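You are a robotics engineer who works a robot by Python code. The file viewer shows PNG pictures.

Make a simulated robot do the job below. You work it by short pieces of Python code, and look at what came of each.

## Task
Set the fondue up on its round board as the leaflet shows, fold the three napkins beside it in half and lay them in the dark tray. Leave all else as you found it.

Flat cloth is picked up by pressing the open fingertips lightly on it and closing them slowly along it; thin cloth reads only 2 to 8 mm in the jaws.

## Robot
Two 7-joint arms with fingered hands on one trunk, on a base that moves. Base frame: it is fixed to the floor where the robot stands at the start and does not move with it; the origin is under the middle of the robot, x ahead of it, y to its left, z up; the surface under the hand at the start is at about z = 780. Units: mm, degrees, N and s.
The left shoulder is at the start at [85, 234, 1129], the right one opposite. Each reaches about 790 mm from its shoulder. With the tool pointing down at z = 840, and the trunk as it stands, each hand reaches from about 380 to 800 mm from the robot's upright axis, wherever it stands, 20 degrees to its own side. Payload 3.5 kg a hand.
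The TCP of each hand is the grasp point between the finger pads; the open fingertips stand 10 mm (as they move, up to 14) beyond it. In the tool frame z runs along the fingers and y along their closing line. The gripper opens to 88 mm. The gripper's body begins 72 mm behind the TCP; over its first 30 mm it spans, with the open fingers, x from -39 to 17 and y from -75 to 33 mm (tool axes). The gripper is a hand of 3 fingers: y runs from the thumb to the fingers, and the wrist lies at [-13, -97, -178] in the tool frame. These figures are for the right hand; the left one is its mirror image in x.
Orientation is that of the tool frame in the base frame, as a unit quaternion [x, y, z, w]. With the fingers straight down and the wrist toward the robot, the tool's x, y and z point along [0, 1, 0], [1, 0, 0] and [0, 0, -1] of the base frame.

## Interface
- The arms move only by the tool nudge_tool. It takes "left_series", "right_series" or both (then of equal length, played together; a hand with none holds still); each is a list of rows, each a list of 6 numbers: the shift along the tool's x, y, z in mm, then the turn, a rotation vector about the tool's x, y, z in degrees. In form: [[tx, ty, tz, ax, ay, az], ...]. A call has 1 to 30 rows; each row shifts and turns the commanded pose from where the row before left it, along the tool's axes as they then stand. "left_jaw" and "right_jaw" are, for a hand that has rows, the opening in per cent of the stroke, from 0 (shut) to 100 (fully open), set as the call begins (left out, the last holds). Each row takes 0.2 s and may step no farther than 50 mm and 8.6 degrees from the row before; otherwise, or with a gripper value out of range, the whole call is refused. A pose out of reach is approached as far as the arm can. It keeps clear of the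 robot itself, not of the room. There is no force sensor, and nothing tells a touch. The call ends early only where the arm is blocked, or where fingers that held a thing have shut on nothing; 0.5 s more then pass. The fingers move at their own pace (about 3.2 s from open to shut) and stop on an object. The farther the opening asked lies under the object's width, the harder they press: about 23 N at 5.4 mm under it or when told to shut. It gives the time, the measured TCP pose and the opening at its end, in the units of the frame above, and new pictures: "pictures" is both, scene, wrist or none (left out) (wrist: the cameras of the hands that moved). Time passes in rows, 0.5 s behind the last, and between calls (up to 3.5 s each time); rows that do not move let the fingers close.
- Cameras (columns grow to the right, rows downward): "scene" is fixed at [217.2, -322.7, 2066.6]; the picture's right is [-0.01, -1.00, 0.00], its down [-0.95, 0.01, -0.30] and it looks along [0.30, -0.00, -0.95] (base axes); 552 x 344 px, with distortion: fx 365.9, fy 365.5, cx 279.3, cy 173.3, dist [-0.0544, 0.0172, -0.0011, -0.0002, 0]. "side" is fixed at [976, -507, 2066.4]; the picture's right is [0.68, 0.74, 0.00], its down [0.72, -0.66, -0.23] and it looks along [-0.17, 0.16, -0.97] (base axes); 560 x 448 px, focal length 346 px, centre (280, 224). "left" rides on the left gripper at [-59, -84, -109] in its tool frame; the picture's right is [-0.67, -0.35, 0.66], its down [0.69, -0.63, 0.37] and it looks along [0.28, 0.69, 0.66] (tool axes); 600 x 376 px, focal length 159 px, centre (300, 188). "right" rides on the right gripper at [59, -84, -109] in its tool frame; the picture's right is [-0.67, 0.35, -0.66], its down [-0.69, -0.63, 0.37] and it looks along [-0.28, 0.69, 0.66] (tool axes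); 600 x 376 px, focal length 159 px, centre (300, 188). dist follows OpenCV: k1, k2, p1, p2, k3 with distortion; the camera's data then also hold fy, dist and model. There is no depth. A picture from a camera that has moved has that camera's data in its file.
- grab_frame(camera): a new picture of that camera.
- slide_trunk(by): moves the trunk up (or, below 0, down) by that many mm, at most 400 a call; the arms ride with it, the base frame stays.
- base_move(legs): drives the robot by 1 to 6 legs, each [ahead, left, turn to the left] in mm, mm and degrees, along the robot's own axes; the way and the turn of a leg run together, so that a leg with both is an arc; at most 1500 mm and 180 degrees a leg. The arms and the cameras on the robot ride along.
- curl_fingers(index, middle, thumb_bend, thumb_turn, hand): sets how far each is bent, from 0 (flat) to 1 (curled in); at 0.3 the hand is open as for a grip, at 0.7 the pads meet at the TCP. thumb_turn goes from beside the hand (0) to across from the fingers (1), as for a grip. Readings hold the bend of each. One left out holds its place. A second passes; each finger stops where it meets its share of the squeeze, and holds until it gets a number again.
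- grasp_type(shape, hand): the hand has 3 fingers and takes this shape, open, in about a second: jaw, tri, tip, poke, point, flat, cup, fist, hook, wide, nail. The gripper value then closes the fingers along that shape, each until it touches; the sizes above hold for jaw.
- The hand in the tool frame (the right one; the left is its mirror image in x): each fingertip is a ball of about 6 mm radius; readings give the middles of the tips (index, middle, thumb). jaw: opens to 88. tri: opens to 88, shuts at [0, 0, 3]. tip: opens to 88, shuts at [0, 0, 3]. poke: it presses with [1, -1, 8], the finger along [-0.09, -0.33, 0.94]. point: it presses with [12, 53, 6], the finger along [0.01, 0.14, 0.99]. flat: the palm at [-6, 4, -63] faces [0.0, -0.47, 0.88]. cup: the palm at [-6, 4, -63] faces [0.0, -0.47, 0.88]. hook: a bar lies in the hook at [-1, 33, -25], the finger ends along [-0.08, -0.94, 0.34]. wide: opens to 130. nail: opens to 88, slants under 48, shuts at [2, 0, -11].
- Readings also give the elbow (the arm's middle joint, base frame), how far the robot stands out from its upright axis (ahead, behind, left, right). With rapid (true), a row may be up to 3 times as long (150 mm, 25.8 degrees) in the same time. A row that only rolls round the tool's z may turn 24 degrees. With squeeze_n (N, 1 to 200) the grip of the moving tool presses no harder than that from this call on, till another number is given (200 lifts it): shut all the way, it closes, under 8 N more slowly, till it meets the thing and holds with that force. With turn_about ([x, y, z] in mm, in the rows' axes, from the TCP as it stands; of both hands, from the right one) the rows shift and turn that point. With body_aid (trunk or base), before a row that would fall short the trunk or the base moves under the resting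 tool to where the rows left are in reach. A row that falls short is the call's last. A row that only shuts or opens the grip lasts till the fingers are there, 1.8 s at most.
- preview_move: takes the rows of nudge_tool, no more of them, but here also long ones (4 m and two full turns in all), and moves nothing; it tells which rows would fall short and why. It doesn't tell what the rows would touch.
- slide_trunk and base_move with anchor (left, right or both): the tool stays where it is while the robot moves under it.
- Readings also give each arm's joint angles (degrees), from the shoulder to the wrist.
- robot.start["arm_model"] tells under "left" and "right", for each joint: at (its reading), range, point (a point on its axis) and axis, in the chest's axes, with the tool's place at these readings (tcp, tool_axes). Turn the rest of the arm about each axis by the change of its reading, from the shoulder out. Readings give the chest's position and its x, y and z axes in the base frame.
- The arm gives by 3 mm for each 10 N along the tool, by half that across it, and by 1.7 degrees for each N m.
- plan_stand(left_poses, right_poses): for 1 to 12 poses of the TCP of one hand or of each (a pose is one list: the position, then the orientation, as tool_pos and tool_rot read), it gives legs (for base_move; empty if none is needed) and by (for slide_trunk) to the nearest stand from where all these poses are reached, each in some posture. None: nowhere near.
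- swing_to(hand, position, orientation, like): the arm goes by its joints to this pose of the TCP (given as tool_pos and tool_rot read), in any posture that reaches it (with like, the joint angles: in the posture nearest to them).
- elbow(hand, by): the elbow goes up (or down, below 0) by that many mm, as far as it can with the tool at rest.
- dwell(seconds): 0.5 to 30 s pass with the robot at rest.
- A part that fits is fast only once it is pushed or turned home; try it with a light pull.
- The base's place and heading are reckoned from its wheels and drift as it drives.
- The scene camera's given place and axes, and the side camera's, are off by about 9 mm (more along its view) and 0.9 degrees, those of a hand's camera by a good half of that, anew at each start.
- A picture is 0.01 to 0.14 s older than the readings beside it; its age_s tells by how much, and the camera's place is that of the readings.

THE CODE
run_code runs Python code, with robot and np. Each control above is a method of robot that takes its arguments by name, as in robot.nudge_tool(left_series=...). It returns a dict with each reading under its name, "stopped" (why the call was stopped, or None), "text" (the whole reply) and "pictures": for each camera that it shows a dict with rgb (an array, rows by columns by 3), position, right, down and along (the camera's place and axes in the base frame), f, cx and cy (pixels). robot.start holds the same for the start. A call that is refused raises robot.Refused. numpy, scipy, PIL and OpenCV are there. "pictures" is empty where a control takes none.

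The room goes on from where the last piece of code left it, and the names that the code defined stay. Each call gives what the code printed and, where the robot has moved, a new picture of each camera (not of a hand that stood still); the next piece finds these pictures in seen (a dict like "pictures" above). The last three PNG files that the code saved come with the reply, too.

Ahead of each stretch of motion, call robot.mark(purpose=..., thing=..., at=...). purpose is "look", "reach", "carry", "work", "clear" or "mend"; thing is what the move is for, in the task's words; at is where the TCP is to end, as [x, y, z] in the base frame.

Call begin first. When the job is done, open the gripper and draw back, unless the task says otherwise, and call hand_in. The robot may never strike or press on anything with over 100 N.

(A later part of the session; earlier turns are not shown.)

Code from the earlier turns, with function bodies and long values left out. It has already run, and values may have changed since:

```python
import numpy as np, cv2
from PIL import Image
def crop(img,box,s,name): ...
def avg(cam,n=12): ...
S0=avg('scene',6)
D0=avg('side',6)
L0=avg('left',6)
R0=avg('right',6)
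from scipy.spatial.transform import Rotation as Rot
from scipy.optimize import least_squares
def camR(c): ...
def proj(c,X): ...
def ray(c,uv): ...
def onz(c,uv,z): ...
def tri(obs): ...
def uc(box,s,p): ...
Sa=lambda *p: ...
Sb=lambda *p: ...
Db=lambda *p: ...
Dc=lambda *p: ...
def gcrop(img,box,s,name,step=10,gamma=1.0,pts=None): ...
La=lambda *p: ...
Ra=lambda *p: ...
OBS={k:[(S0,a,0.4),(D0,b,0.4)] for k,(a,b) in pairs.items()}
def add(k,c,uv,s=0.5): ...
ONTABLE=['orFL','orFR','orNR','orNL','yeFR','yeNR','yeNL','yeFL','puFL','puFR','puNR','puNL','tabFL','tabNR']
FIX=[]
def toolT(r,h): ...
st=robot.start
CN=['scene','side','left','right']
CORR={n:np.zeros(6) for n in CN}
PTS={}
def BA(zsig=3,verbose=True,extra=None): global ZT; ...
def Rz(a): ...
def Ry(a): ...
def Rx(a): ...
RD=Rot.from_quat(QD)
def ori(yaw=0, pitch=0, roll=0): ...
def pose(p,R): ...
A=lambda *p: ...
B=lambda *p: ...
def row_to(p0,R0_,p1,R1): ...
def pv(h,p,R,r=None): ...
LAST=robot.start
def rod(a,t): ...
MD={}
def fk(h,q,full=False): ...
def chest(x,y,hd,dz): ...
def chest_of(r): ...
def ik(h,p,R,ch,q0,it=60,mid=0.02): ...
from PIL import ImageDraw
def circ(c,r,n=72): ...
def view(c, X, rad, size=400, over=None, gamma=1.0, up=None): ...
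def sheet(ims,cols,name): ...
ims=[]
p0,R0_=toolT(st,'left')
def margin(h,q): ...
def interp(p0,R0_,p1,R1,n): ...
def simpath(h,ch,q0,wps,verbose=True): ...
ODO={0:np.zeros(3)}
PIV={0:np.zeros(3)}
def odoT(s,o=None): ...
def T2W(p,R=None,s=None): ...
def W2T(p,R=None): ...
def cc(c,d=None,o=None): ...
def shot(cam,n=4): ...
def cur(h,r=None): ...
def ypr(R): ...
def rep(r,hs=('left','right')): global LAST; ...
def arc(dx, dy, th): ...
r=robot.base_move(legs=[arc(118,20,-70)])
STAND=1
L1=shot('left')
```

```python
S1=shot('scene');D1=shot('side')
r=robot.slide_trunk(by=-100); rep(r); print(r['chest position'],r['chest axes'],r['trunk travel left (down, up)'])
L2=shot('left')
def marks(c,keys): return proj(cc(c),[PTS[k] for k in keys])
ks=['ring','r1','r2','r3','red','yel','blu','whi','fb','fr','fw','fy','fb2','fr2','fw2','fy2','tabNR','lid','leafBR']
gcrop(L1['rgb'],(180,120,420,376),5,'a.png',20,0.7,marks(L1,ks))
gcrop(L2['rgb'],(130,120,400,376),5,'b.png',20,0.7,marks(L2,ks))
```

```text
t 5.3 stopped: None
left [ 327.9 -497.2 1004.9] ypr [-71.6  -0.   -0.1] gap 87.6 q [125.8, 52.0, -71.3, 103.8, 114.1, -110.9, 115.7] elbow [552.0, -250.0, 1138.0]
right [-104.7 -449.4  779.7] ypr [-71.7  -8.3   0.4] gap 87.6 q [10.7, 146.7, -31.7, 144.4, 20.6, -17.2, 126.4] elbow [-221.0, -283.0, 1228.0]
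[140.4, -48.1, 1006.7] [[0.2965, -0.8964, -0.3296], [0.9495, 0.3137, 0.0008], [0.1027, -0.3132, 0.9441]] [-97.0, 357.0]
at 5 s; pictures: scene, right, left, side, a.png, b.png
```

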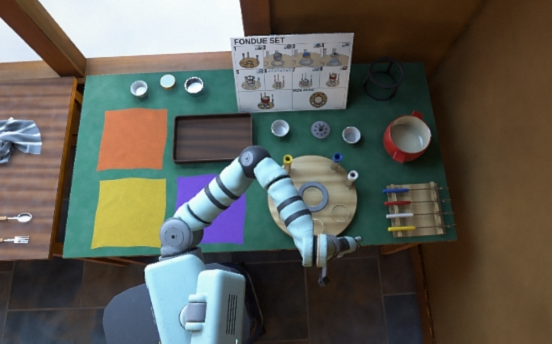

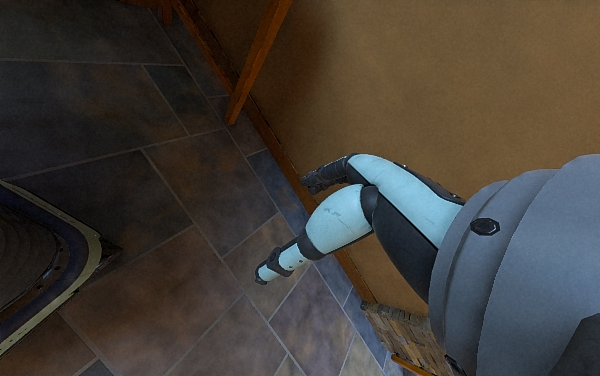

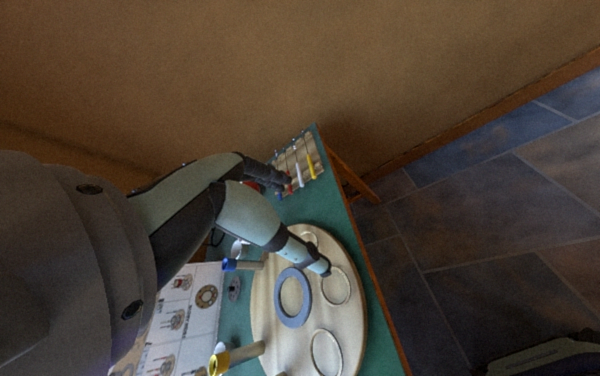

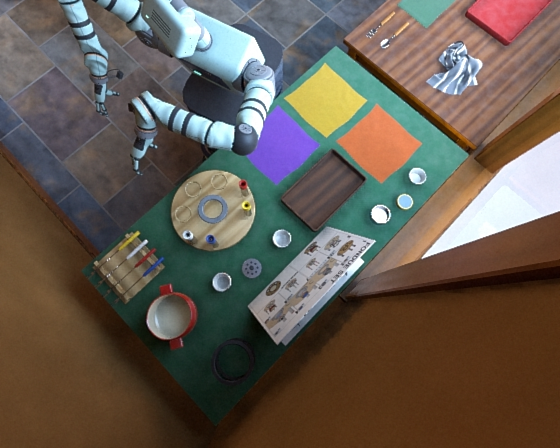

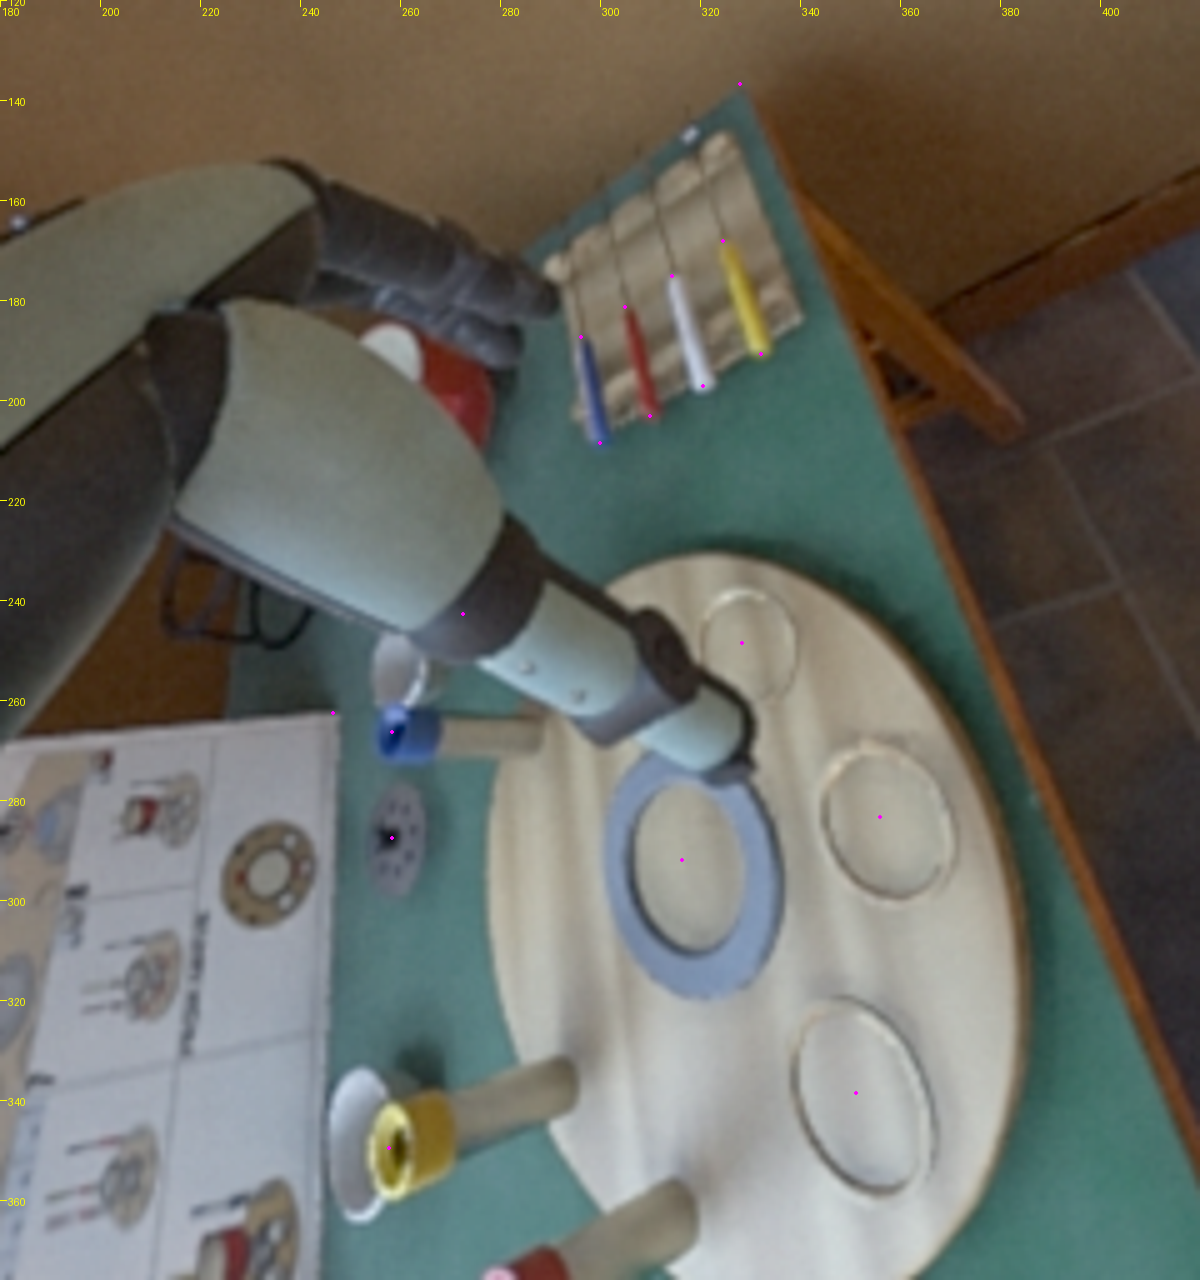

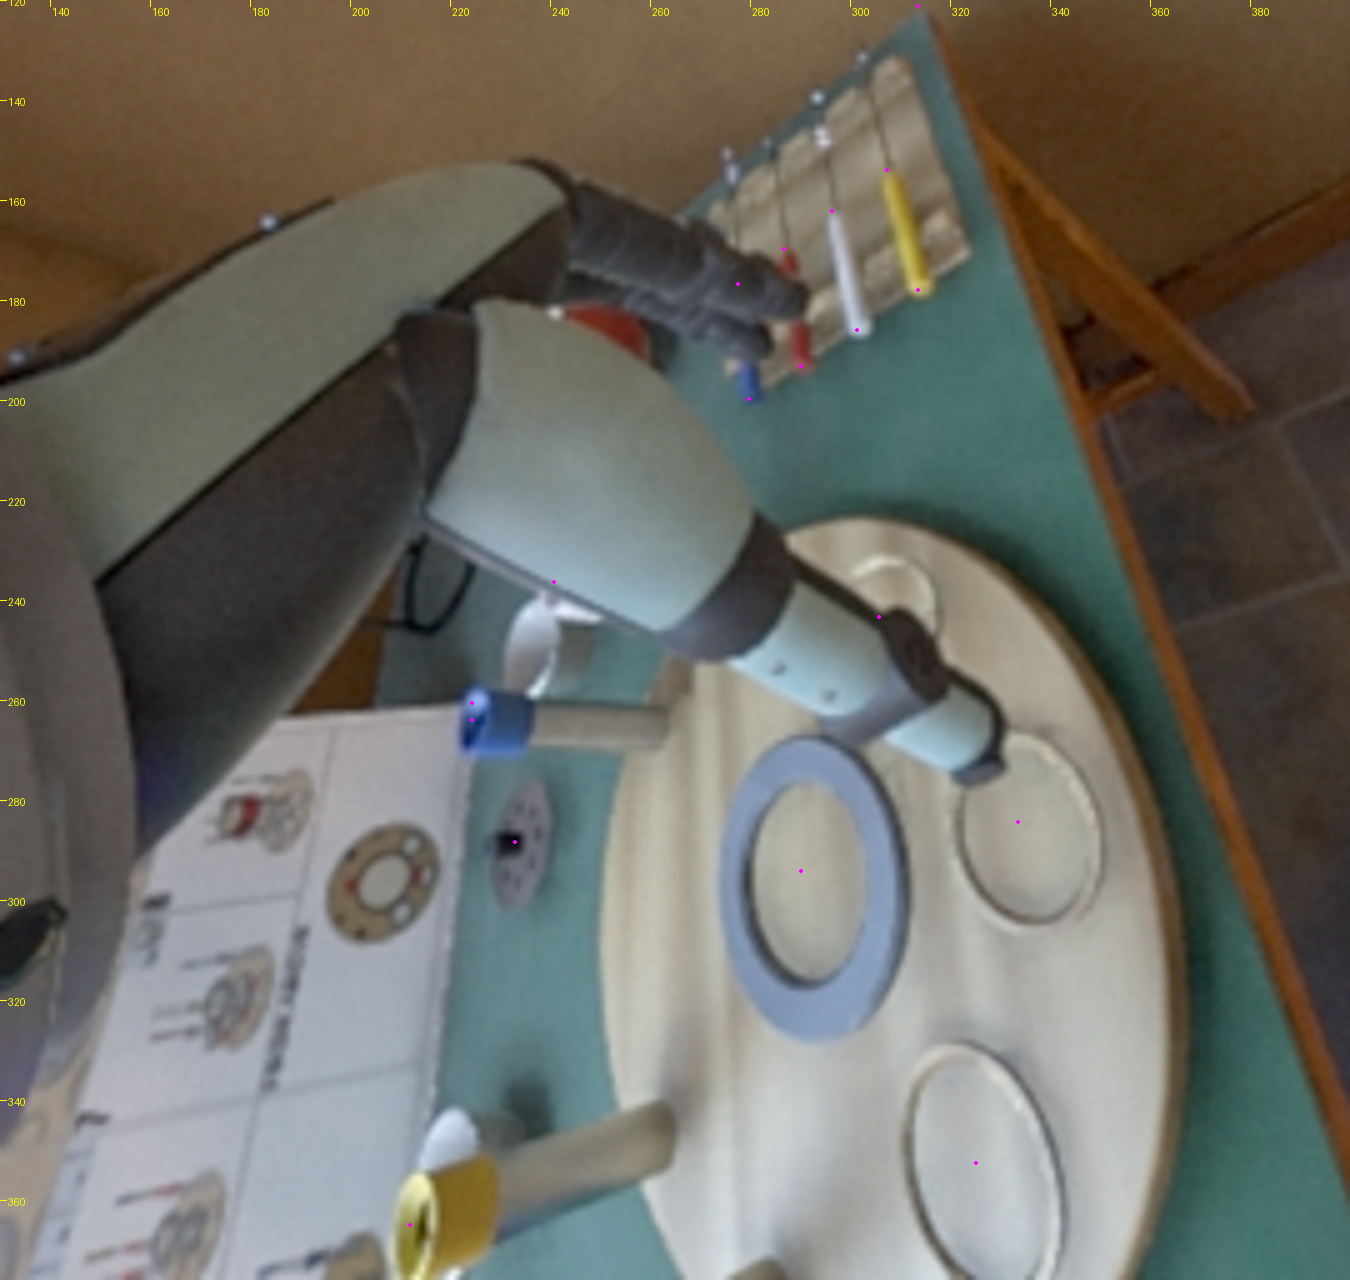

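```python
from scipy.spatial.transform import Slerp
def dense(p0,R0_,wps,blend=60):
    P=[np.array(p0,float)]+[np.array(w[0],float) for w in wps]; Rs=[R0_]+[w[1] for w in wps]
    n=len(P); L=[max(np.linalg.norm(P[i+1]-P[i]),np.degrees((Rs[i].inv()*Rs[i+1]).magnitude())*5.5,1e-3) for i in range(n-1)]
    S=np.r_[0,np.cumsum(L)]; sl=Slerp(S,Rot.concatenate(Rs)); P=np.array(P)
    f=lambda s: np.array([np.interp(s,S,P[:,k]) for k in range(3)])
    ss=np.linspace(0,S[-1],max(int(S[-1]/1.0),20)); pp=f(ss).T; RR=sl(ss); Q=RR.as_quat()
    for i in range(1,n-1):
        b=min(wps[i-1][2] if len(wps[i-1])>2 else blend,L[i-1]*.5,L[i]*.5)
        if b<=0: continue
        m=np.where(abs(ss-S[i])<b)[0]; t=((ss[m]-S[i]+b)/(2*b))[:,None]
        pp[m]=(1-t)**2*f(S[i]-b)+2*t*(1-t)*P[i]+t**2*f(S[i]+b)
        ra=(Rs[i].inv()*sl(S[i]-b)).as_rotvec(); rb=(Rs[i].inv()*sl(S[i]+b)).as_rotvec()
        if len(m): Q[m]=(Rs[i]*Rot.from_rotvec((1-t)**2*ra+t**2*rb)).as_quat()
    return pp,Rot.from_quat(Q)
def sample(pp,RR,step=40,n=None,ease=(0.45,0.3),rstep=7.5):
    d=np.maximum(np.linalg.norm(np.diff(pp,axis=0),axis=1)/step,np.degrees((RR[:-1].inv()*RR[1:]).magnitude())/rstep)+1e-9
    U=np.r_[0,np.cumsum(d)]; um=(U[1:]+U[:-1])/2
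    v=np.minimum(1,np.minimum(np.sqrt(ease[0]**2+um*0.6),np.sqrt(ease[1]**2+(U[-1]-um)*0.5)))
    T=np.r_[0,np.cumsum(d/v)]
    n=n or max(1,int(np.ceil(T[-1]-1e-6)))
    ts=np.linspace(0,T[-1],n+1)[1:]; ts[-1]=T[-1]
    ps=np.array([np.interp(ts,T,pp[:,k]) for k in range(3)]).T; Rs=Slerp(T,RR)(ts)
    return [(ps[i],Rs[i]) for i in range(n)]
def torows(p,R,poses):
    rows=[]
    for p1,R1 in poses: rows.append([float(v) for v in row_to(p,R,p1,R1)]); p,R=p1,R1
    return rows
def plan(h,wps,step=40,n=None,blend=60,ease=(0.45,0.3),rstep=7.5):
    p,R=cur(h); pp,RR=dense(p,R,wps,blend); poses=sample(pp,RR,step,n,ease,rstep); return torows(p,R,poses),poses
def go(h,wps,jaw=None,step=40,blend=60,hold=0,pre=0,dry=False,n=None,rstep=7.5,**kw):
    rows,poses=plan(h,wps,step,n,blend,rstep=rstep); rows=[[0]*6]*pre+rows+[[0]*6]*hold
    t=robot.preview_move(**{h+'_series':rows[:30]})['text']
    if dry or 'every row' not in t: print(len(rows),'rows;',t); return None
    if jaw is not None: kw[h+'_jaw']=float(np.clip(jaw/88*100,0,100))
    for i in range(0,len(rows),30):
        r=robot.nudge_tool(**{h+'_series':rows[i:i+30]},**kw); rep(r,(h,))
        if r['stopped']: break
    return r
def grip(h,jaw,n=1,**kw):
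    r=robot.nudge_tool(**{h+'_series':[[0]*6]*n,h+'_jaw':float(np.clip(jaw/88*100,0,100))},**kw); rep(r,(h,)); print(r[h+'_fingertips']); return r
go('left',[([650,-230,1000],ori(-35)),([900,0,930],ori(-5)),([980,12,880],ori(0))],dry=True)
go('left',[([650,-230,1000],ori(-35)),([900,0,930],ori(-5)),([980,12,880],ori(0)),([988,12,803],ori(0)),([988,12,850],ori(0)),([1018,124,850],ori(5)),([1018,124,797],ori(5))],dry=True)
print(chest_of(LAST)[1]@MD['left']['pt'][1]+chest_of(LAST)[0])
simpath('left',chest_of(LAST),LAST['left_joint angles'],[('a',[650,-230,1000],ori(-35)),('b',[900,0,930],ori(-5)),('c',[988,12,803],ori(0)),('f',[1018,124,797],ori(8)),('bowl',[982,232,797],ori(20)),('lid',[806,-479,800],ori(-50))])
```

```text
23 rows; every row is in reach
left fingertips at the last pose, as now bent (base frame): [[1032.0, 4.0, 880.0], [1033.0, 18.0, 879.0], [933.0, 9.0, 881.0]]
30 rows; every row is in reach
left fingertips at the last pose, as now bent (base frame): [[1070.0, 121.0, 797.0], [1070.0, 135.0, 796.0], [971.0, 118.0, 798.0]]
[ 382.91329  -30.79827 1006.93085]
  a err 0.0 [ 117.  127.  -70.  133.  123. -110.  104.] elbow [ 637.  105. 1097.] minz 1097 wr [ 578. -164. 1178.]
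  b err 20.8 [ 80. 145. -88.  93. 112. -58.  58.] elbow [ 571.  156. 1153.] minz 1023 wr [ 814.   10. 1108.]
  c err 1.5 [  77.  124. -111.   71.  117.  -30.   46.] elbow [ 642.   87. 1109.] minz 1109 wr [891.  25. 981.]
  f err 4.5 [  89.  119. -141.   51.  160.  -29.   13.] elbow [ 653.   81. 1085.] minz 1082 wr [916. 119. 975.]
  bowl err 13.4 [  84.  127. -145.   57.  160.  -24.   17.] elbow [ 630.  117. 1102.] minz 1088 wr [875. 199. 978.]
  lid err 9.5 [-64. 145.  51.  57. 120. -35.  42.] elbow [ 627. -145. 1077.] minz 1077 wr [ 749. -386.  978.]
at 5 s; pictures: scene, side
```

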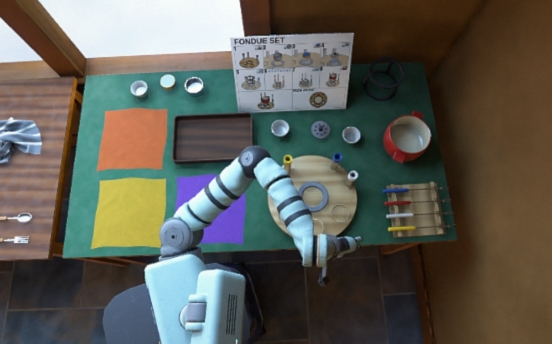

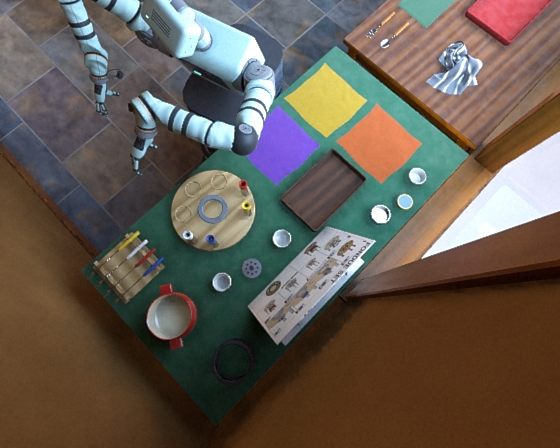

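```python
robot.mark(purpose='reach',thing='burner cup',at=[988,12,803])
go('left',[([720,-290,990],ori(-38),150),([930,10,930],ori(-5),60),([982,13,872],ori(0))],step=45)
L3=shot('left',6)
ks=['cup','fuel','bowl1','tabFL','orFL','orFR','orNR','leafTL']
gcrop(L3['rgb'],(200,0,600,376),3.3,'a.png',20,0.8,marks(L3,ks))
```

```text
t 10.8 stopped: None
left [984.4   9.9 873. ] ypr [-0.2  0.1  0.1] gap 87.6 q [117.6, 135.5, -112.3, 71.6, 98.7, -63.6, 53.9] elbow [623.0, 141.0, 1067.0]
at 11 s; pictures: scene, left, side, a.png
```

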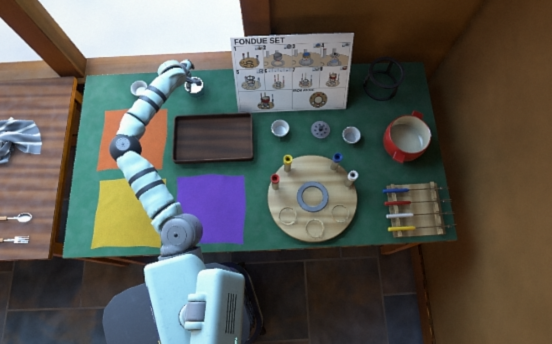

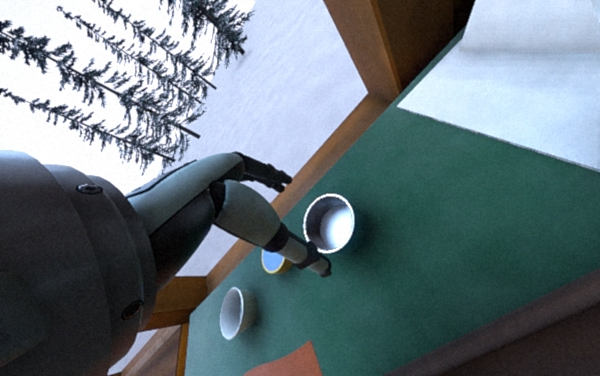

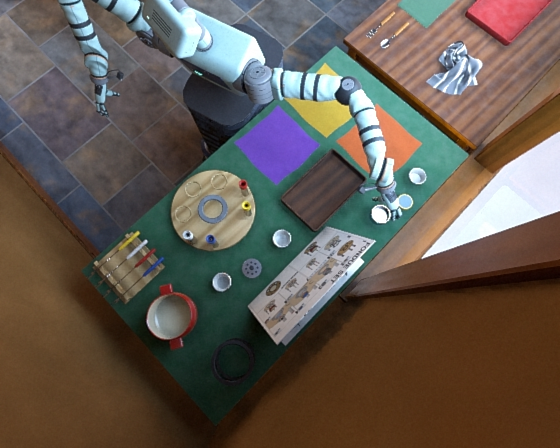

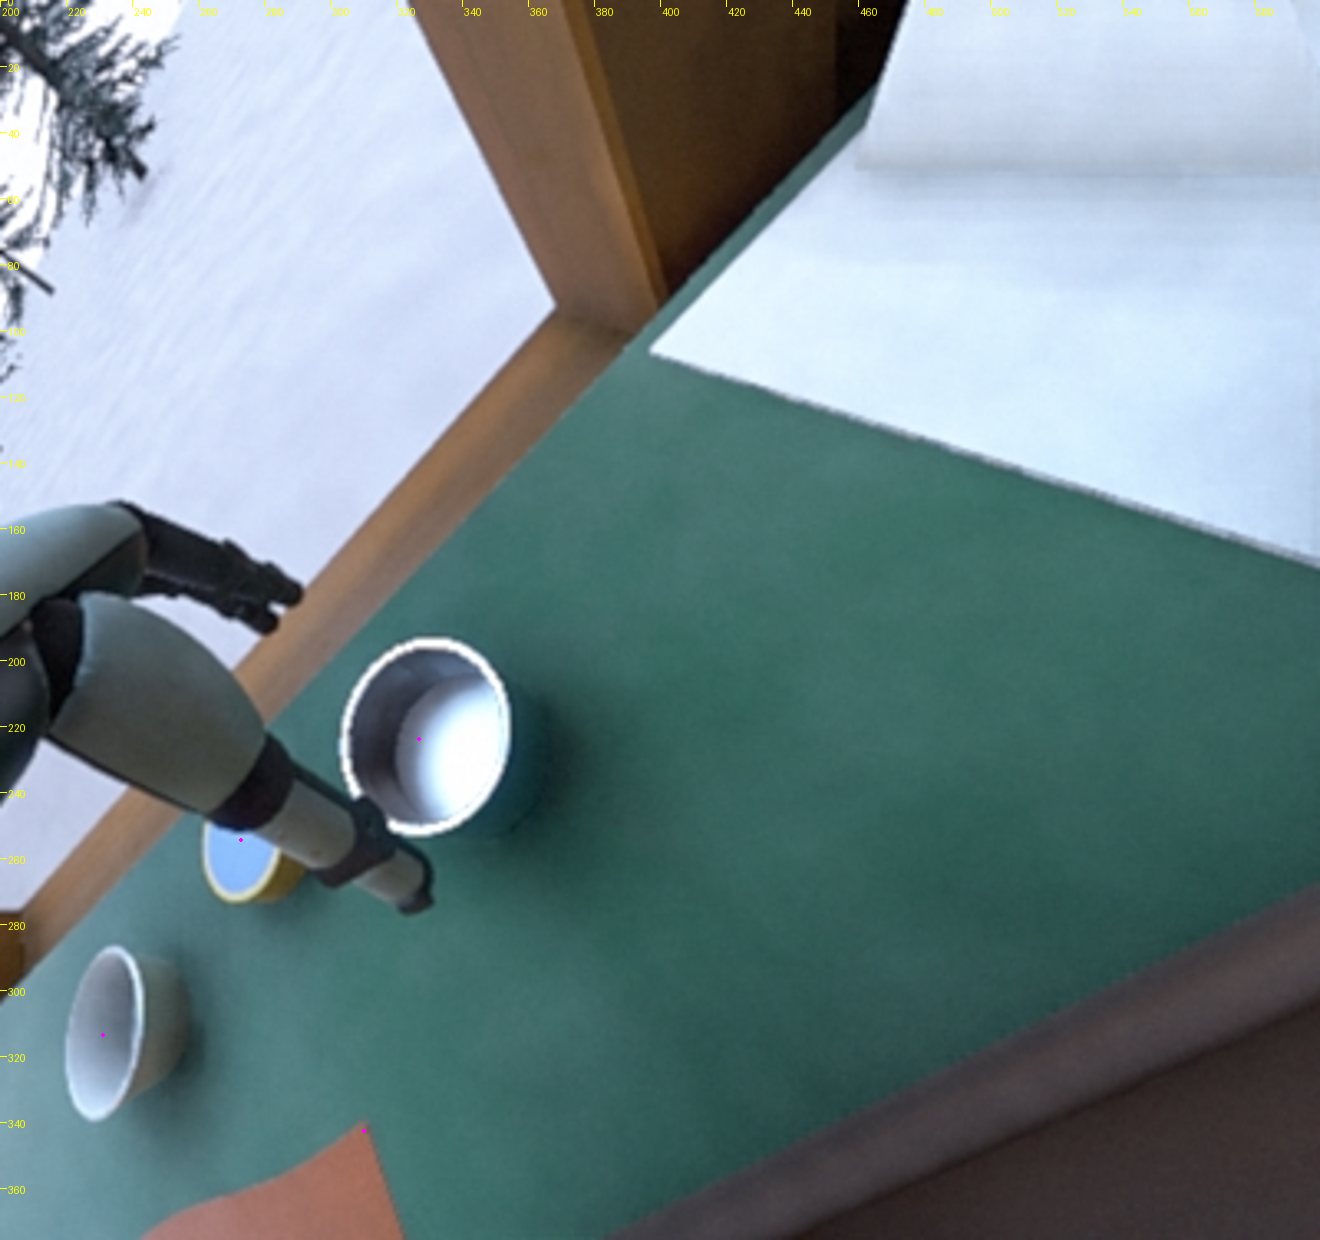

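```python
from scipy.ndimage import map_coordinates, gaussian_filter1d
from scipy.sparse import lil_matrix
def fitcirc(c,C,r,mode='edge',w=5,chan=None,sign=0,angs=None,fixr=False,it=3,n=72):
    cam=cc(c); img=c['rgb'].astype(float); C=np.array(C,float).copy()
    a=np.radians(np.linspace(0,360,n,endpoint=False) if angs is None else np.array(angs))
    for k in range(it):
        rr=r+np.arange(-w,w+.01,0.2); pts=[]
        for t in a:
            X=np.c_[C[0]+rr*np.cos(t),C[1]+rr*np.sin(t),np.full(len(rr),C[2])]; uv=proj(cam,X)-0.5
            if uv.min()<1 or uv[:,0].max()>img.shape[1]-2 or uv[:,1].max()>img.shape[0]-2: continue
            pr=np.array([map_coordinates(img[...,j],[uv[:,1],uv[:,0]],order=1) for j in range(3)])
            px=np.linalg.norm(uv[-1]-uv[0])/len(rr); sg=max(1,0.5/px)
            if mode=='edge':
                g=gaussian_filter1d(pr,sg,axis=1,order=1,mode='nearest')
                s=np.linalg.norm(g,axis=0) if chan is None else sign*(np.array(chan)@g)
            else: s=sign*gaussian_filter1d(np.array(chan or [1,1,1])@pr,sg,mode='nearest')
            i=np.argmax(s)
            if 0<i<len(rr)-1: pts.append(X[i,:2])
        pts=np.array(pts)
        f=lambda x: np.linalg.norm(pts-x[:2],axis=1)-(r if fixr else x[2])
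        s=least_squares(f,[C[0],C[1],r],loss='cauchy',f_scale=0.6); C[:2]=s.x[:2]; r=r if fixr else s.x[2]; w=max(w*0.7,2.5)
    e=f(s.x); return C,r,proj(cam,C)[0],(len(pts),round(float(np.median(abs(e))),2))
def setobs(k,c,uv,s): OBS[k]=[o for o in OBS.get(k,[]) if o[0] is not c]+[(c,np.array(uv,float),s)]
RAD={}  # k -> list of (cam, radius/distance, sigma)
def BA(zsig=3,show=(),osig=(6,6,.4)):
    global ZT
    keys=[k for k in OBS if len(OBS[k])>1]; ki={k:i for i,k in enumerate(keys)}
    X0=[tri([(cc(c),uv) for c,uv,s in OBS[k]])[0] for k in keys]
    sts=[s for s in ODO if s>0]; no=3*len(sts); b=25+no
    x0=np.r_[np.concatenate([CORR[n] for n in CN]),780,np.ravel([ODO[s] for s in sts]),np.ravel(X0)]
    sig={'scene':[5,5,9,.55,.55,.55],'side':[5,5,9,.55,.55,.55],'left':[3,3,4,.35,.35,.35],'right':[3,3,4,.35,.35,.35]}
    G={}
    for k in keys:
        for c,uv,s in OBS[k]: G.setdefault(id(c),[c,[],[],[]]); g=G[id(c)]; g[1].append(ki[k]); g[2].append(uv); g[3].append(s)
    G=[(c,np.array(i),np.array(u),np.array(s)) for c,i,u,s in G.values()]
    ont=[ki[k] for k in ONTABLE if k in ki]
    def res(x,det=False):
        C={n:x[6*i:6*i+6] for i,n in enumerate(CN)}; zt=x[24]; O={s:x[25+3*j:28+3*j] for j,s in enumerate(sts)}; X=x[b:].reshape(-1,3); r=[]
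        for n in CN: r.append(C[n]/sig[n])
        r.append([(zt-780)/zsig]); r.append(np.ravel([O[s]/osig for s in sts]))
        for c,i,u,s in G:
            e=proj(cc(c,C[c['name']],O.get(c.get('stand',0))),X[i])-u; r.append((e/s[:,None]).ravel())
            if det:
                for j in np.where(abs(e).max(1)>2.5*s)[0]: print('  out',keys[i[j]],c['name'],c.get('stand'),e[j].round(1))
        r.append((X[ont,2]-zt-1)/1.0)
        for grp,sg in SAMEZ:
            z=X[[ki[k] for k in grp if k in ki],2]; r.append((z-z.mean())/sg)
        for c,Xf,uv,s in FIX:
            e=proj(cc(c,C[c['name']]),Xf)[0]-uv; r.append(e/s)
            if det: print('  fix',c['name'],e.round(1))
        return np.concatenate(r)
    s=least_squares(res,x0,loss='soft_l1',x_scale='jac',max_nfev=40); x=s.x
    for i,n in enumerate(CN): CORR[n]=x[6*i:6*i+6]
    for j,s_ in enumerate(sts): ODO[s_]=x[25+3*j:28+3*j]
    ZT=x[24]; PTS.update(dict(zip(keys,x[b:].reshape(-1,3))))
    res(x,True)
    print({n:CORR[n].round(2).tolist() for n in CN},'ZT',round(ZT,1),{s:ODO[s].round(2).tolist() for s in sts})
    for k in show: print(k,PTS[k].round(1))
SAMEZ=[(['red','yel','blu','whi'],0.3),(['r1','r2','r3'],0.3),(['bowl1','bowl2','bowl3'],0.3),(['fb','fr','fw','fy'],0.5),(['fb2','fr2','fw2','fy2'],0.5)]
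def meas(k,c,r,s=0.3,**kw):
    C,rr,uv,q=fitcirc(c,PTS[k],r,**kw); print(k,c['name'],C.round(1),'r',round(rr,1),q); setobs(k,c,uv,s); return C,rr
for c in (S0,D0,L3): meas('cup',c,33.5,mode='ridge',sign=1,angs=None if c is not L3 else range(-200,120,5)) if c is L3 else meas('cup',c,36,chan=[1,0,0],sign=-1)
for c in (S0,D0,L3): meas('fuel',c,29,chan=[0,0,1],sign=-1,angs=None if c is not L3 else range(60,230,5),s=0.3 if c is not L3 else 0.7)
for c in (S0,D0,L3): meas('bowl1',c,33,chan=[1,0,1],sign=-1)
for c in (S0,D0,L1,L2,R0): meas('ring',c,38,chan=[1,0,-1],sign=-1,angs=None if c is not R0 else range(60,240,5),s=0.3 if c is not R0 else 0.6)
for c in (S0,D0,L0,L1,L2): meas('lid',c,36,chan=[1,-2,1],sign=-1)
for k in('bowl2','bowl3'):
    for c in (S0,D0): meas(k,c,33,chan=[1,0,1],sign=-1)
meas('bowl2',L0,33,chan=[1,0,1],sign=-1,s=0.5)
```

```text
cup scene [990.7  13.7 817.1] r 37.0 (72, 0.2)
cup side [989.3  13.  817.1] r 36.9 (72, 0.26)
cup left [991.9  11.9 817.1] r 34.0 (47, 0.11)
fuel scene [1019.5  124.7  801.5] r 29.7 (72, 0.11)
fuel side [1018.8  124.3  801.5] r 30.2 (72, 0.13)
fuel left [1021.1  123.   801.5] r 29.1 (34, 0.12)
bowl1 scene [983.  232.9 812.3] r 33.9 (72, 0.15)
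bowl1 side [981.7 232.7 812.3] r 34.2 (72, 0.29)
bowl1 left [984.6 231.7 812.3] r 33.7 (72, 0.32)
ring scene [ 539.5 -437.2  804.1] r 37.3 (72, 0.09)
ring side [ 538.7 -437.7  804.1] r 37.0 (72, 0.09)
ring left [ 538.6 -435.5  804.1] r 37.3 (72, 0.12)
ring left [ 538.4 -434.9  804.1] r 37.6 (72, 0.24)
ring right [ 540.7 -437.9  804.1] r 37.7 (36, 0.13)
lid scene [ 805.4 -479.   790.5] r 36.7 (72, 0.09)
lid side [ 805.8 -479.7  790.5] r 36.7 (72, 0.08)
lid left [ 805.5 -477.7  790.5] r 35.5 (72, 0.4)
lid left [ 803.  -478.8  790.5] r 36.4 (72, 0.15)
lid left [ 803.4 -478.7  790.5] r 36.5 (72, 0.15)
bowl2 scene [ 803.3 -323.2  814.2] r 34.2 (72, 0.11)
bowl2 side [ 802.9 -324.3  814.2] r 34.1 (72, 0.24)
bowl3 scene [ 773.6 -590.6  812.4] r 34.2 (72, 0.26)
bowl3 side [ 772.1 -591.6  812.4] r 33.6 (72, 0.25)
bowl2 left [ 804.6 -323.3  814.2] r 34.0 (72, 0.27)
at 11 s; pictures: none, as the robot has not moved
```

```python
A1=lambda *p: uc((180,120),5,p); A2=lambda *p: uc((130,120),5,p); A3=lambda *p: uc((200,0),3.3,p)
for k,p in dict(tabNR=(747,90),fy2=(726,243),fw2=(674,277),fr2=(627,309),fb2=(583,338),fy=(762,352),fw=(705,386),fr=(651,416),fb=(599,441),leafBR=(338,714),blu=(392,733),yel=(390,1150)).items(): setobs(k,L1,A1(*p),0.6)
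for k,p in dict(tabNR=(924,10),fy2=(889,170),fw2=(834,212),fy=(921,290),fw=(859,330),blu=(474,721),yel=(413,1226)).items(): setobs(k,L2,A2(*p),0.6)
setobs('orFR',L3,A3(366,1122),1.0)
for k in('r1','r2','r3'):
    for c in (L1,L2,R0,S0,D0):
        if (k,id(c)) in [('r3',id(L2)),('r3',id(R0)),('r2',id(R0)),('r1',id(L2)),('r3',id(L1))]: continue
        try: C,rr,uv,q=fitcirc(c,PTS[k],31,w=5); print(k,c['name'],C.round(1),round(rr,1),q)
        except Exception as e: print(e)
BA(show=['cup','fuel','bowl1','bowl2','bowl3','lid','ring','red','yel','blu','whi'])
def tips(c,h,r=None):
    r=r or c.get('rd',st); p,R=toolT(r,h); T=p+R.apply(r[h+'_fingertips']); return T2W(T,s=c.get('stand',0))
def ballpts(c,T,rad=6):
    out=[]
    for t in T:
        a=t-cc(c)['position']; a/=np.linalg.norm(a); u=np.cross(a,[0,0,1.]); u/=np.linalg.norm(u); v=np.cross(a,u)
        out+= [t+rad*(u*np.cos(x)+v*np.sin(x)) for x in np.linspace(0,6.283,20)]+[t]
    return np.array(out)
gcrop(L0['rgb'],(250,150,350,290),8,'a.png',10,0.6,proj(cc(L0),ballpts(L0,tips(L0,'left'))))
gcrop(R0['rgb'],(245,150,350,295),8,'b.png',10,0.6,proj(cc(R0),ballpts(R0,tips(R0,'right'))))
```

```text
r1 left [ 470.8 -346.4  799.5] 30.9 (72, 0.47)
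r1 right [ 469.9 -347.3  799.5] 29.1 (72, 0.65)
r1 scene [ 470.2 -347.8  799.5] 31.6 (72, 0.44)
r1 side [ 472.2 -348.9  799.5] 30.3 (70, 0.64)
r2 left [ 424.8 -441.7  801.1] 31.0 (72, 0.33)
r2 left [ 424.7 -441.1  801.1] 31.1 (72, 0.47)
r2 scene [ 423.5 -440.6  801.1] 31.0 (72, 0.49)
r2 side [ 424.3 -442.6  801.1] 31.3 (71, 0.61)
r3 scene [ 476.2 -533.3  803.1] 31.1 (72, 0.54)
r3 side [ 475.6 -534.1  803.1] 31.8 (72, 0.67)
{'scene': [-6.52, -5.11, -7.09, 0.5, -0.01, 0.07], 'side': [-1.4, -0.6, -8.61, 0.26, 0.57, 0.38], 'left': [3.8, 2.36, -1.4, -0.52, 0.19, -0.06], 'right': [1.75, -1.69, 3.26, -0.3, 0.12, -0.12]} ZT 779.4 {1: [-0.57, -1.03, 0.12]}
cup [992.3  13.6 817.6]
fuel [1021.6  124.9  801.9]
bowl1 [984.5 232.6 813.7]
bowl2 [ 805.2 -323.9  813.7]
bowl3 [ 774.1 -591.7  813.7]
lid [ 807.5 -480.1  789.6]
ring [ 540.2 -436.8  805. ]
red [ 578.1 -304.7  909.2]
yel [ 645.5 -349.7  909.2]
blu [ 651.1 -518.4  909.1]
whi [ 587.2 -566.5  909.2]
at 11 s; pictures: a.png, b.png
```

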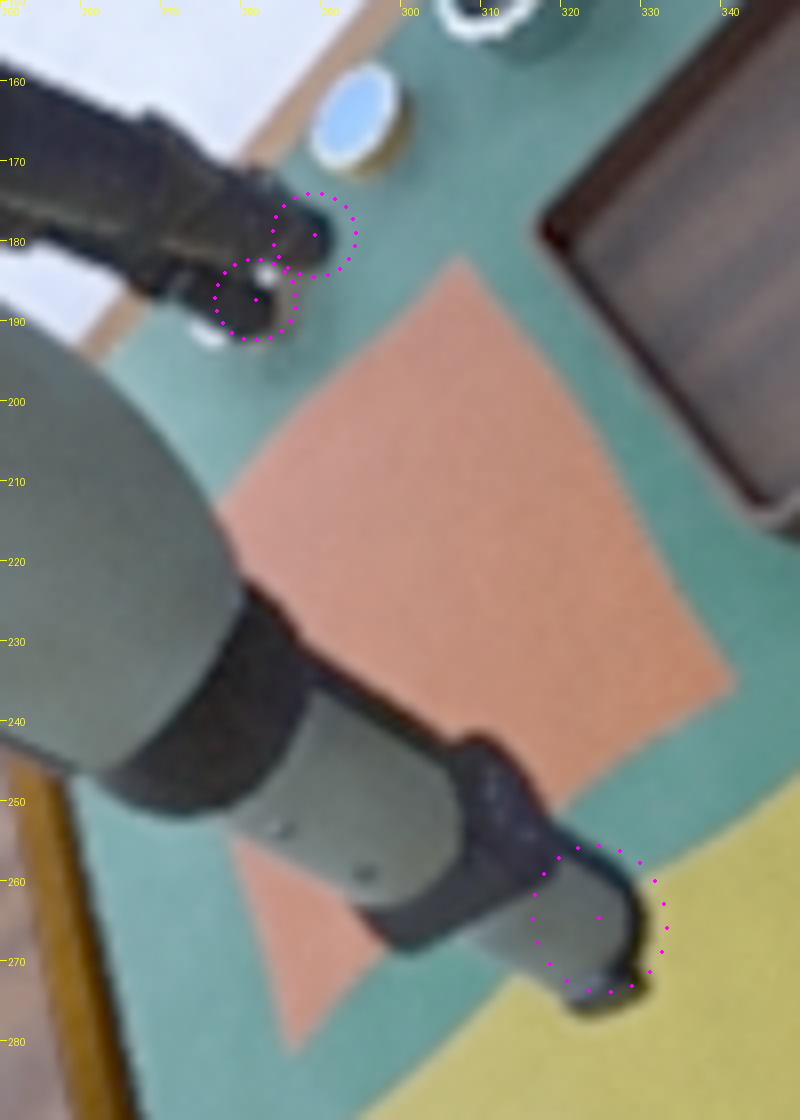

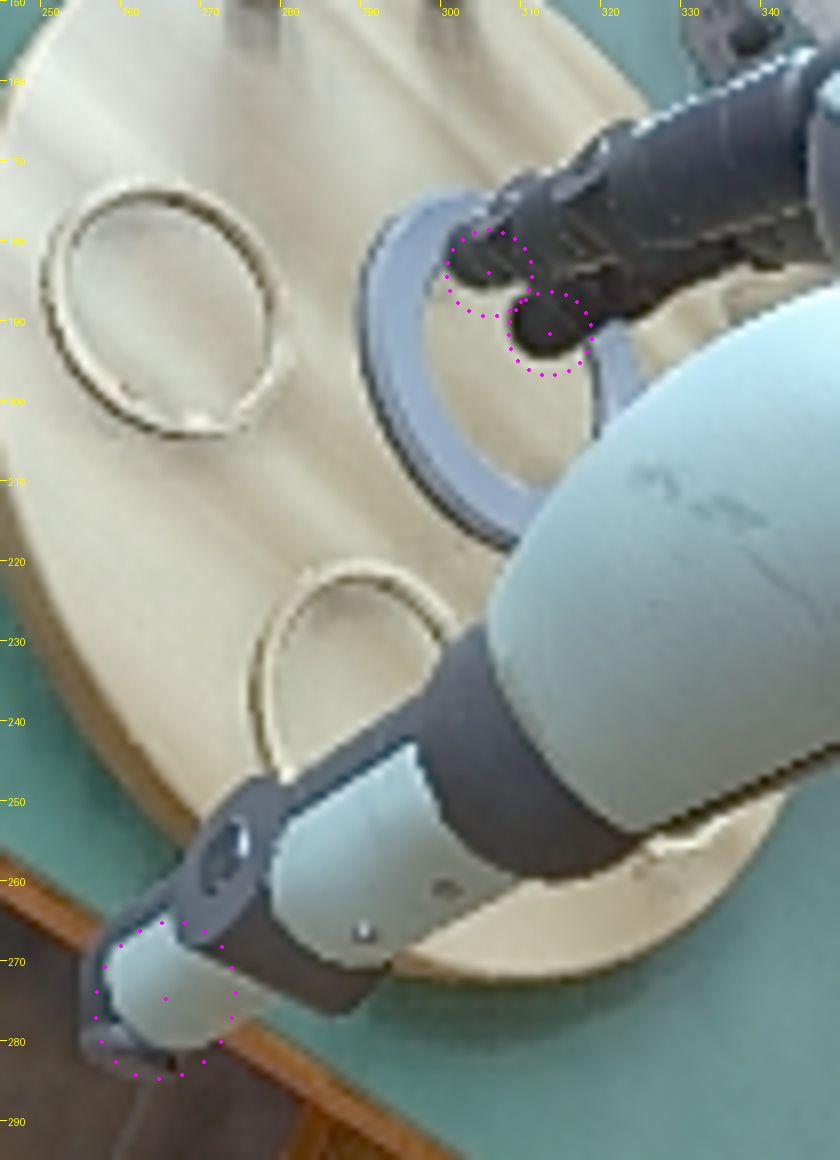

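```python
TL=tips(L0,'left');TR=tips(R0,'right')
FIX[:]=[(L0,TL[0],np.array([287.6,179.6]),1.0),(L0,TL[1],np.array([280.1,188.1]),1.0),(L0,TL[2],np.array([322,266.]),1.5),
        (R0,TR[0],np.array([305.0,181.8]),1.0),(R0,TR[1],np.array([312.7,190.1]),1.0),(R0,TR[2],np.array([264,273.4]),1.5)]
BA(show=['cup','fuel','bowl1','ring'])
C,rr=meas('cup',L3,34,mode='ridge',sign=1,angs=range(-200,120,5))
robot.mark(purpose='reach',thing='burner cup',at=[C[0],C[1]-1,805])
go('left',[([C[0],C[1]-1,845],ori(0),15),([C[0],C[1]-1,805],ori(0))],step=25)
grip('left',0,squeeze_n=15)
L4=shot('left')
```

```text
fix left [-0.   0.5]
  fix left [0.2 0.1]
  fix left [ 0.3 -0.2]
  fix right [0.3 0.7]
  fix right [0.3 0. ]
  fix right [ 0.  -0.4]
{'scene': [-5.1, -4.88, -6.78, 0.5, 0.02, 0.14], 'side': [-2.86, 0.83, -8.75, 0.24, 0.56, 0.45], 'left': [5.82, 1.91, -1.13, -0.42, 0.18, -0.02], 'right': [2.95, -0.04, 4.25, -0.37, 0.05, -0.09]} ZT 778.2 {1: [0.08, -2.51, 0.17]}
cup [993.   11.2 816.2]
fuel [1022.4  122.5  800.7]
bowl1 [985.4 230.3 812.3]
ring [ 539.9 -439.1  803.6]
cup left [993.1  11.2 816.2] r 34.1 (47, 0.1)
t 12.3 stopped: None
left [993.2  10.4 805.2] ypr [0.  0.2 0. ] gap 87.6 q [122.7, 132.0, -130.0, 68.1, 96.7, -49.2, 52.6] elbow [635.0, 126.0, 1056.0]
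t 13.9 stopped: None
left [993.3  10.5 805.2] ypr [ 0.  -0.   0.2] gap 62.9 q [122.7, 132.0, -130.0, 68.0, 96.8, -49.2, 52.6] elbow [635.0, 126.0, 1056.0]
[[-5.4, 37.6, 4.3], [9.1, 38.4, 3.3], [0.3, -38.3, 2.9]]
at 14 s; pictures: scene, left, side
```

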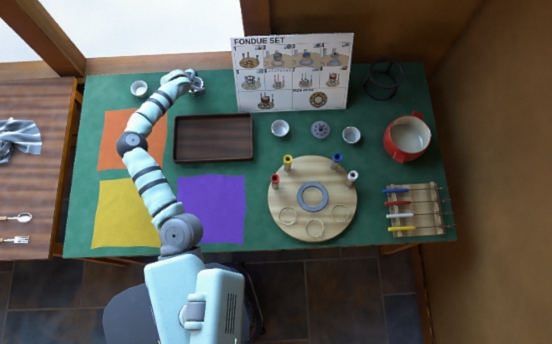

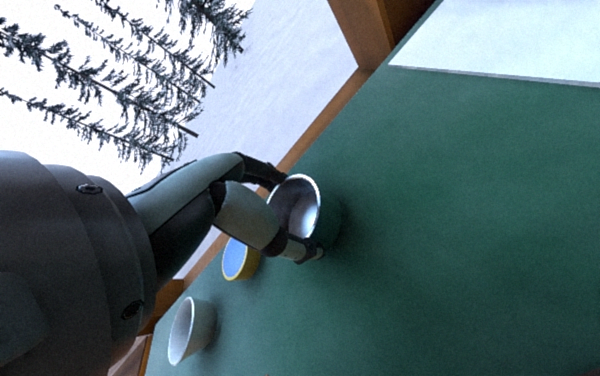

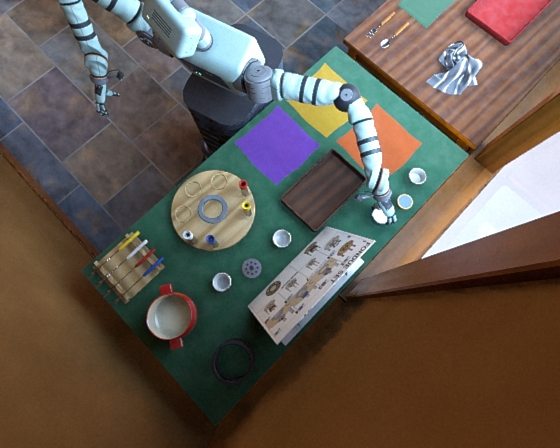

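```python
C,rr,uv,q=fitcirc(L4,PTS['cup'],34,mode='ridge',sign=1,angs=range(-130,10,4),w=8,fixr=True); print(C,rr,q)
gcrop(L4['rgb'],(200,140,380,300),7,'a.png',10,0.6,proj(cc(L4),np.vstack([ballpts(L4,tips(L4,'left')),circ(C,34),circ([C[0],C[1],779],35)])))
gcrop(L3['rgb'],(280,180,400,290),9,'b.png',10,0.5,proj(cc(L3),np.vstack([circ(PTS['cup'],34,36),circ([C[0],C[1],779],35,36)])))
for k,kw in(('fuel',dict(r=29,chan=[0,0,1],sign=-1,angs=range(30,250,5))),('bowl1',dict(r=33,chan=[1,0,1],sign=-1))):
    print(k,fitcirc(L4,PTS[k],**kw))
```

```text
[996.3122629   12.12672624 816.22825527] 34 (35, 0.13)
fuel (array([1023.2769413 ,  122.92274314,  800.69209969]), np.float64(29.831973610261144), array([234.28454117, 253.27978424]), (44, 0.2))
bowl1 (array([985.44226725, 230.85485581, 812.33412375]), np.float64(34.083671053459454), array([181.00303828, 327.80597113]), (72, 0.52))
at 14 s; pictures: a.png, b.png
```

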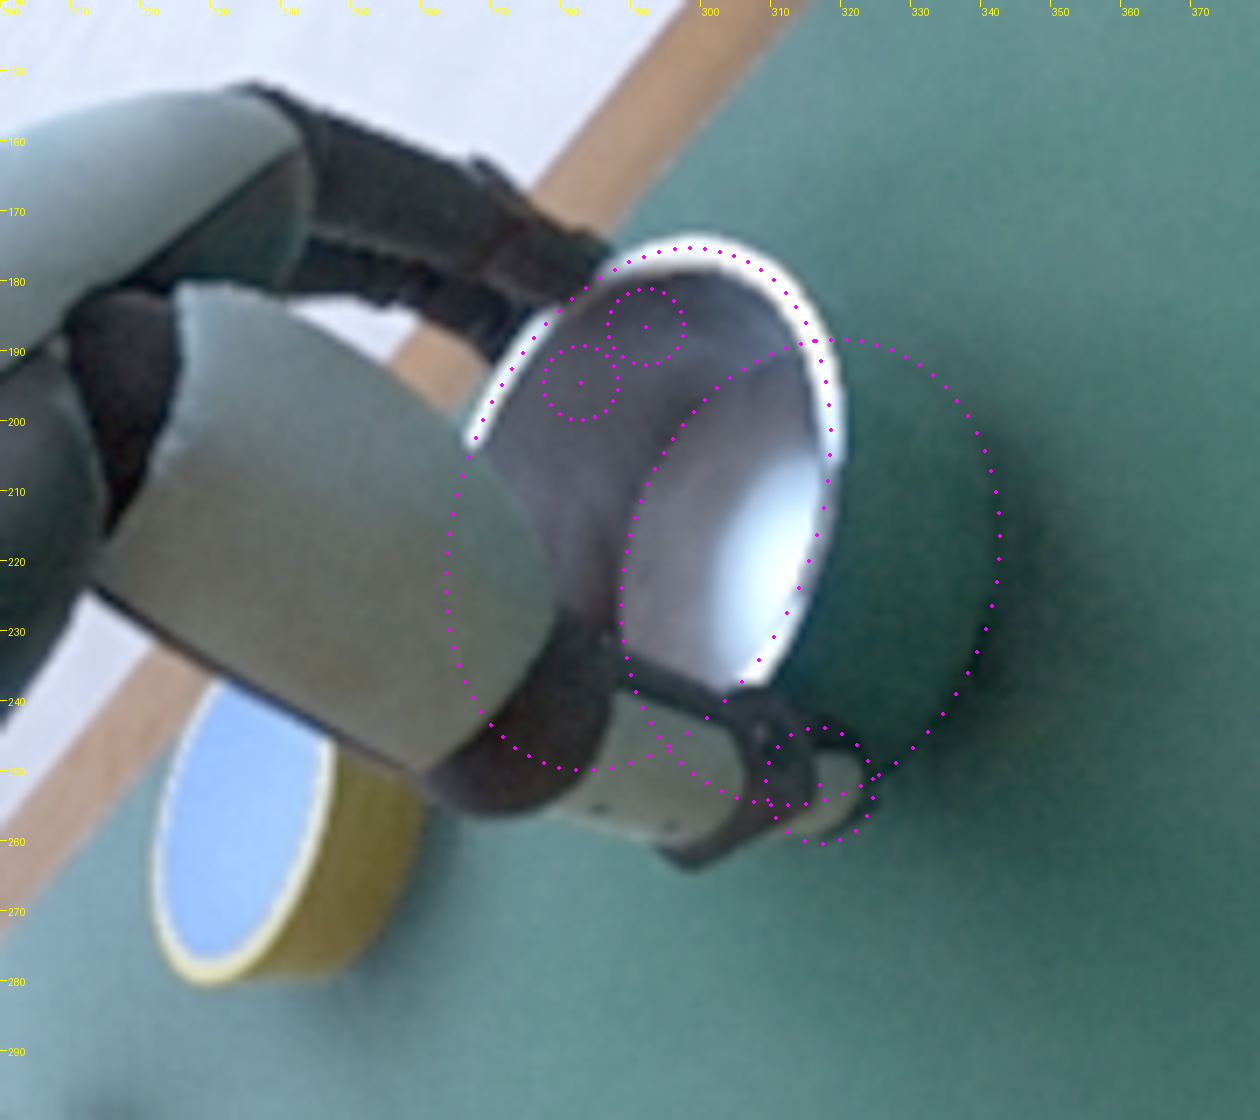

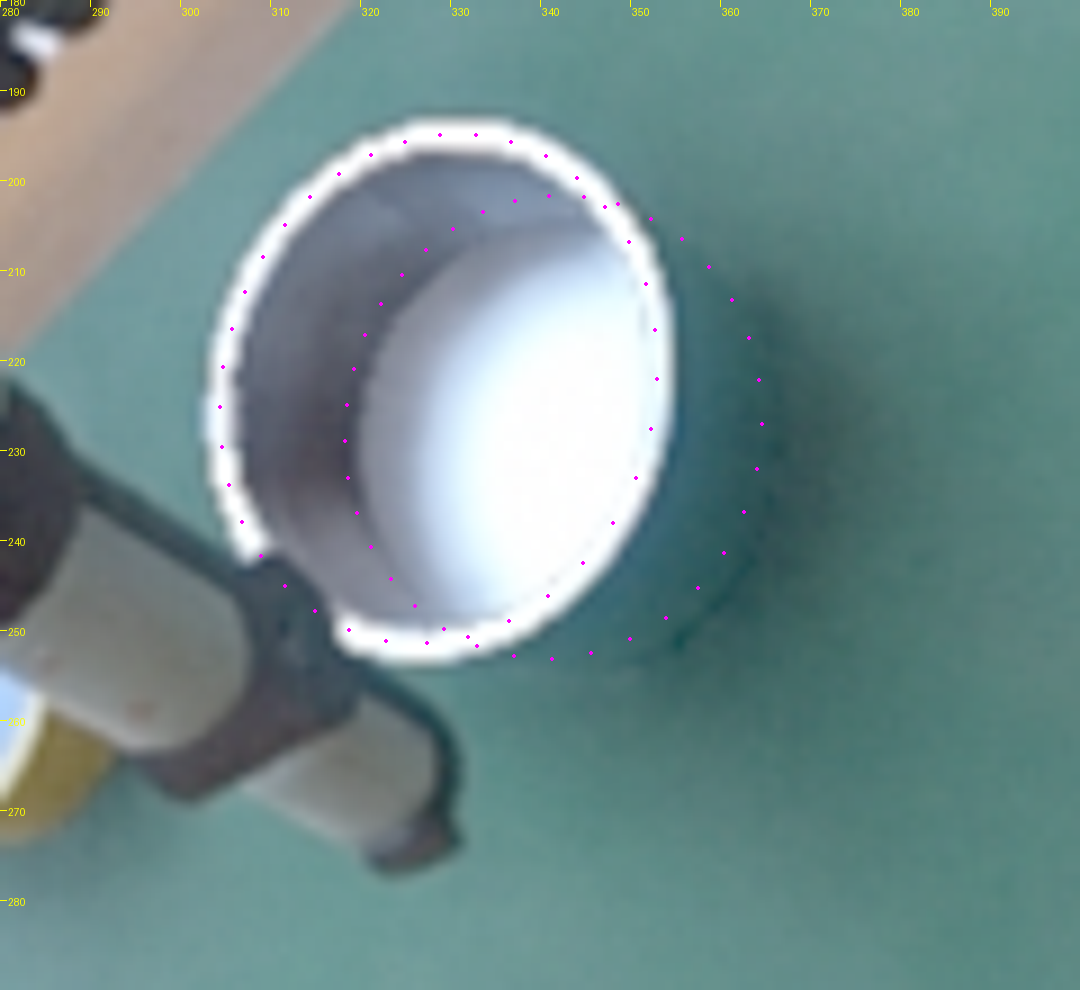

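```python
RING=PTS['ring'].copy()
robot.mark(purpose='carry',thing='burner cup',at=[RING[0],RING[1],823])
go('left',[([990,10,900],ori(0),60),([740,-270,985],ori(-35),120),([RING[0]+5,RING[1]+3,975],ori(-50),60),([RING[0],RING[1],845],ori(-50))],step=45)
L5=shot('left',6)
p,R=cur('left'); p4,R4=cur('left',L4['rd'])
off=R4.inv().apply(np.array([996.3,12.1,816.2])-p4); Cc=p+R.apply(off)
C,rr,uv,q=fitcirc(L5,Cc,34,mode='ridge',sign=1,angs=range(-180,-40,4),w=5,fixr=True); print(Cc,C,q)
gcrop(L5['rgb'],(220,130,420,330),6,'a.png',10,0.8,proj(cc(L5),np.vstack([circ(Cc,34,36),circ(Cc-[0,0,37.5],35,36),circ(RING,37.4),circ(RING,56)])))
```

```text
t 19.0 stopped: None
left [ 540.6 -439.6  846.1] ypr [-49.8   0.3  -0.1] gap 62.9 q [102.4, 81.6, -80.1, 122.0, 88.2, -94.7, 119.8] elbow [662.0, -129.1, 1068.0]
[ 543.80258426 -440.74184755  857.10881116] [ 543.94379165 -437.54374519  857.10881116] (32, 0.38)
at 19 s; pictures: scene, left, side, a.png
```

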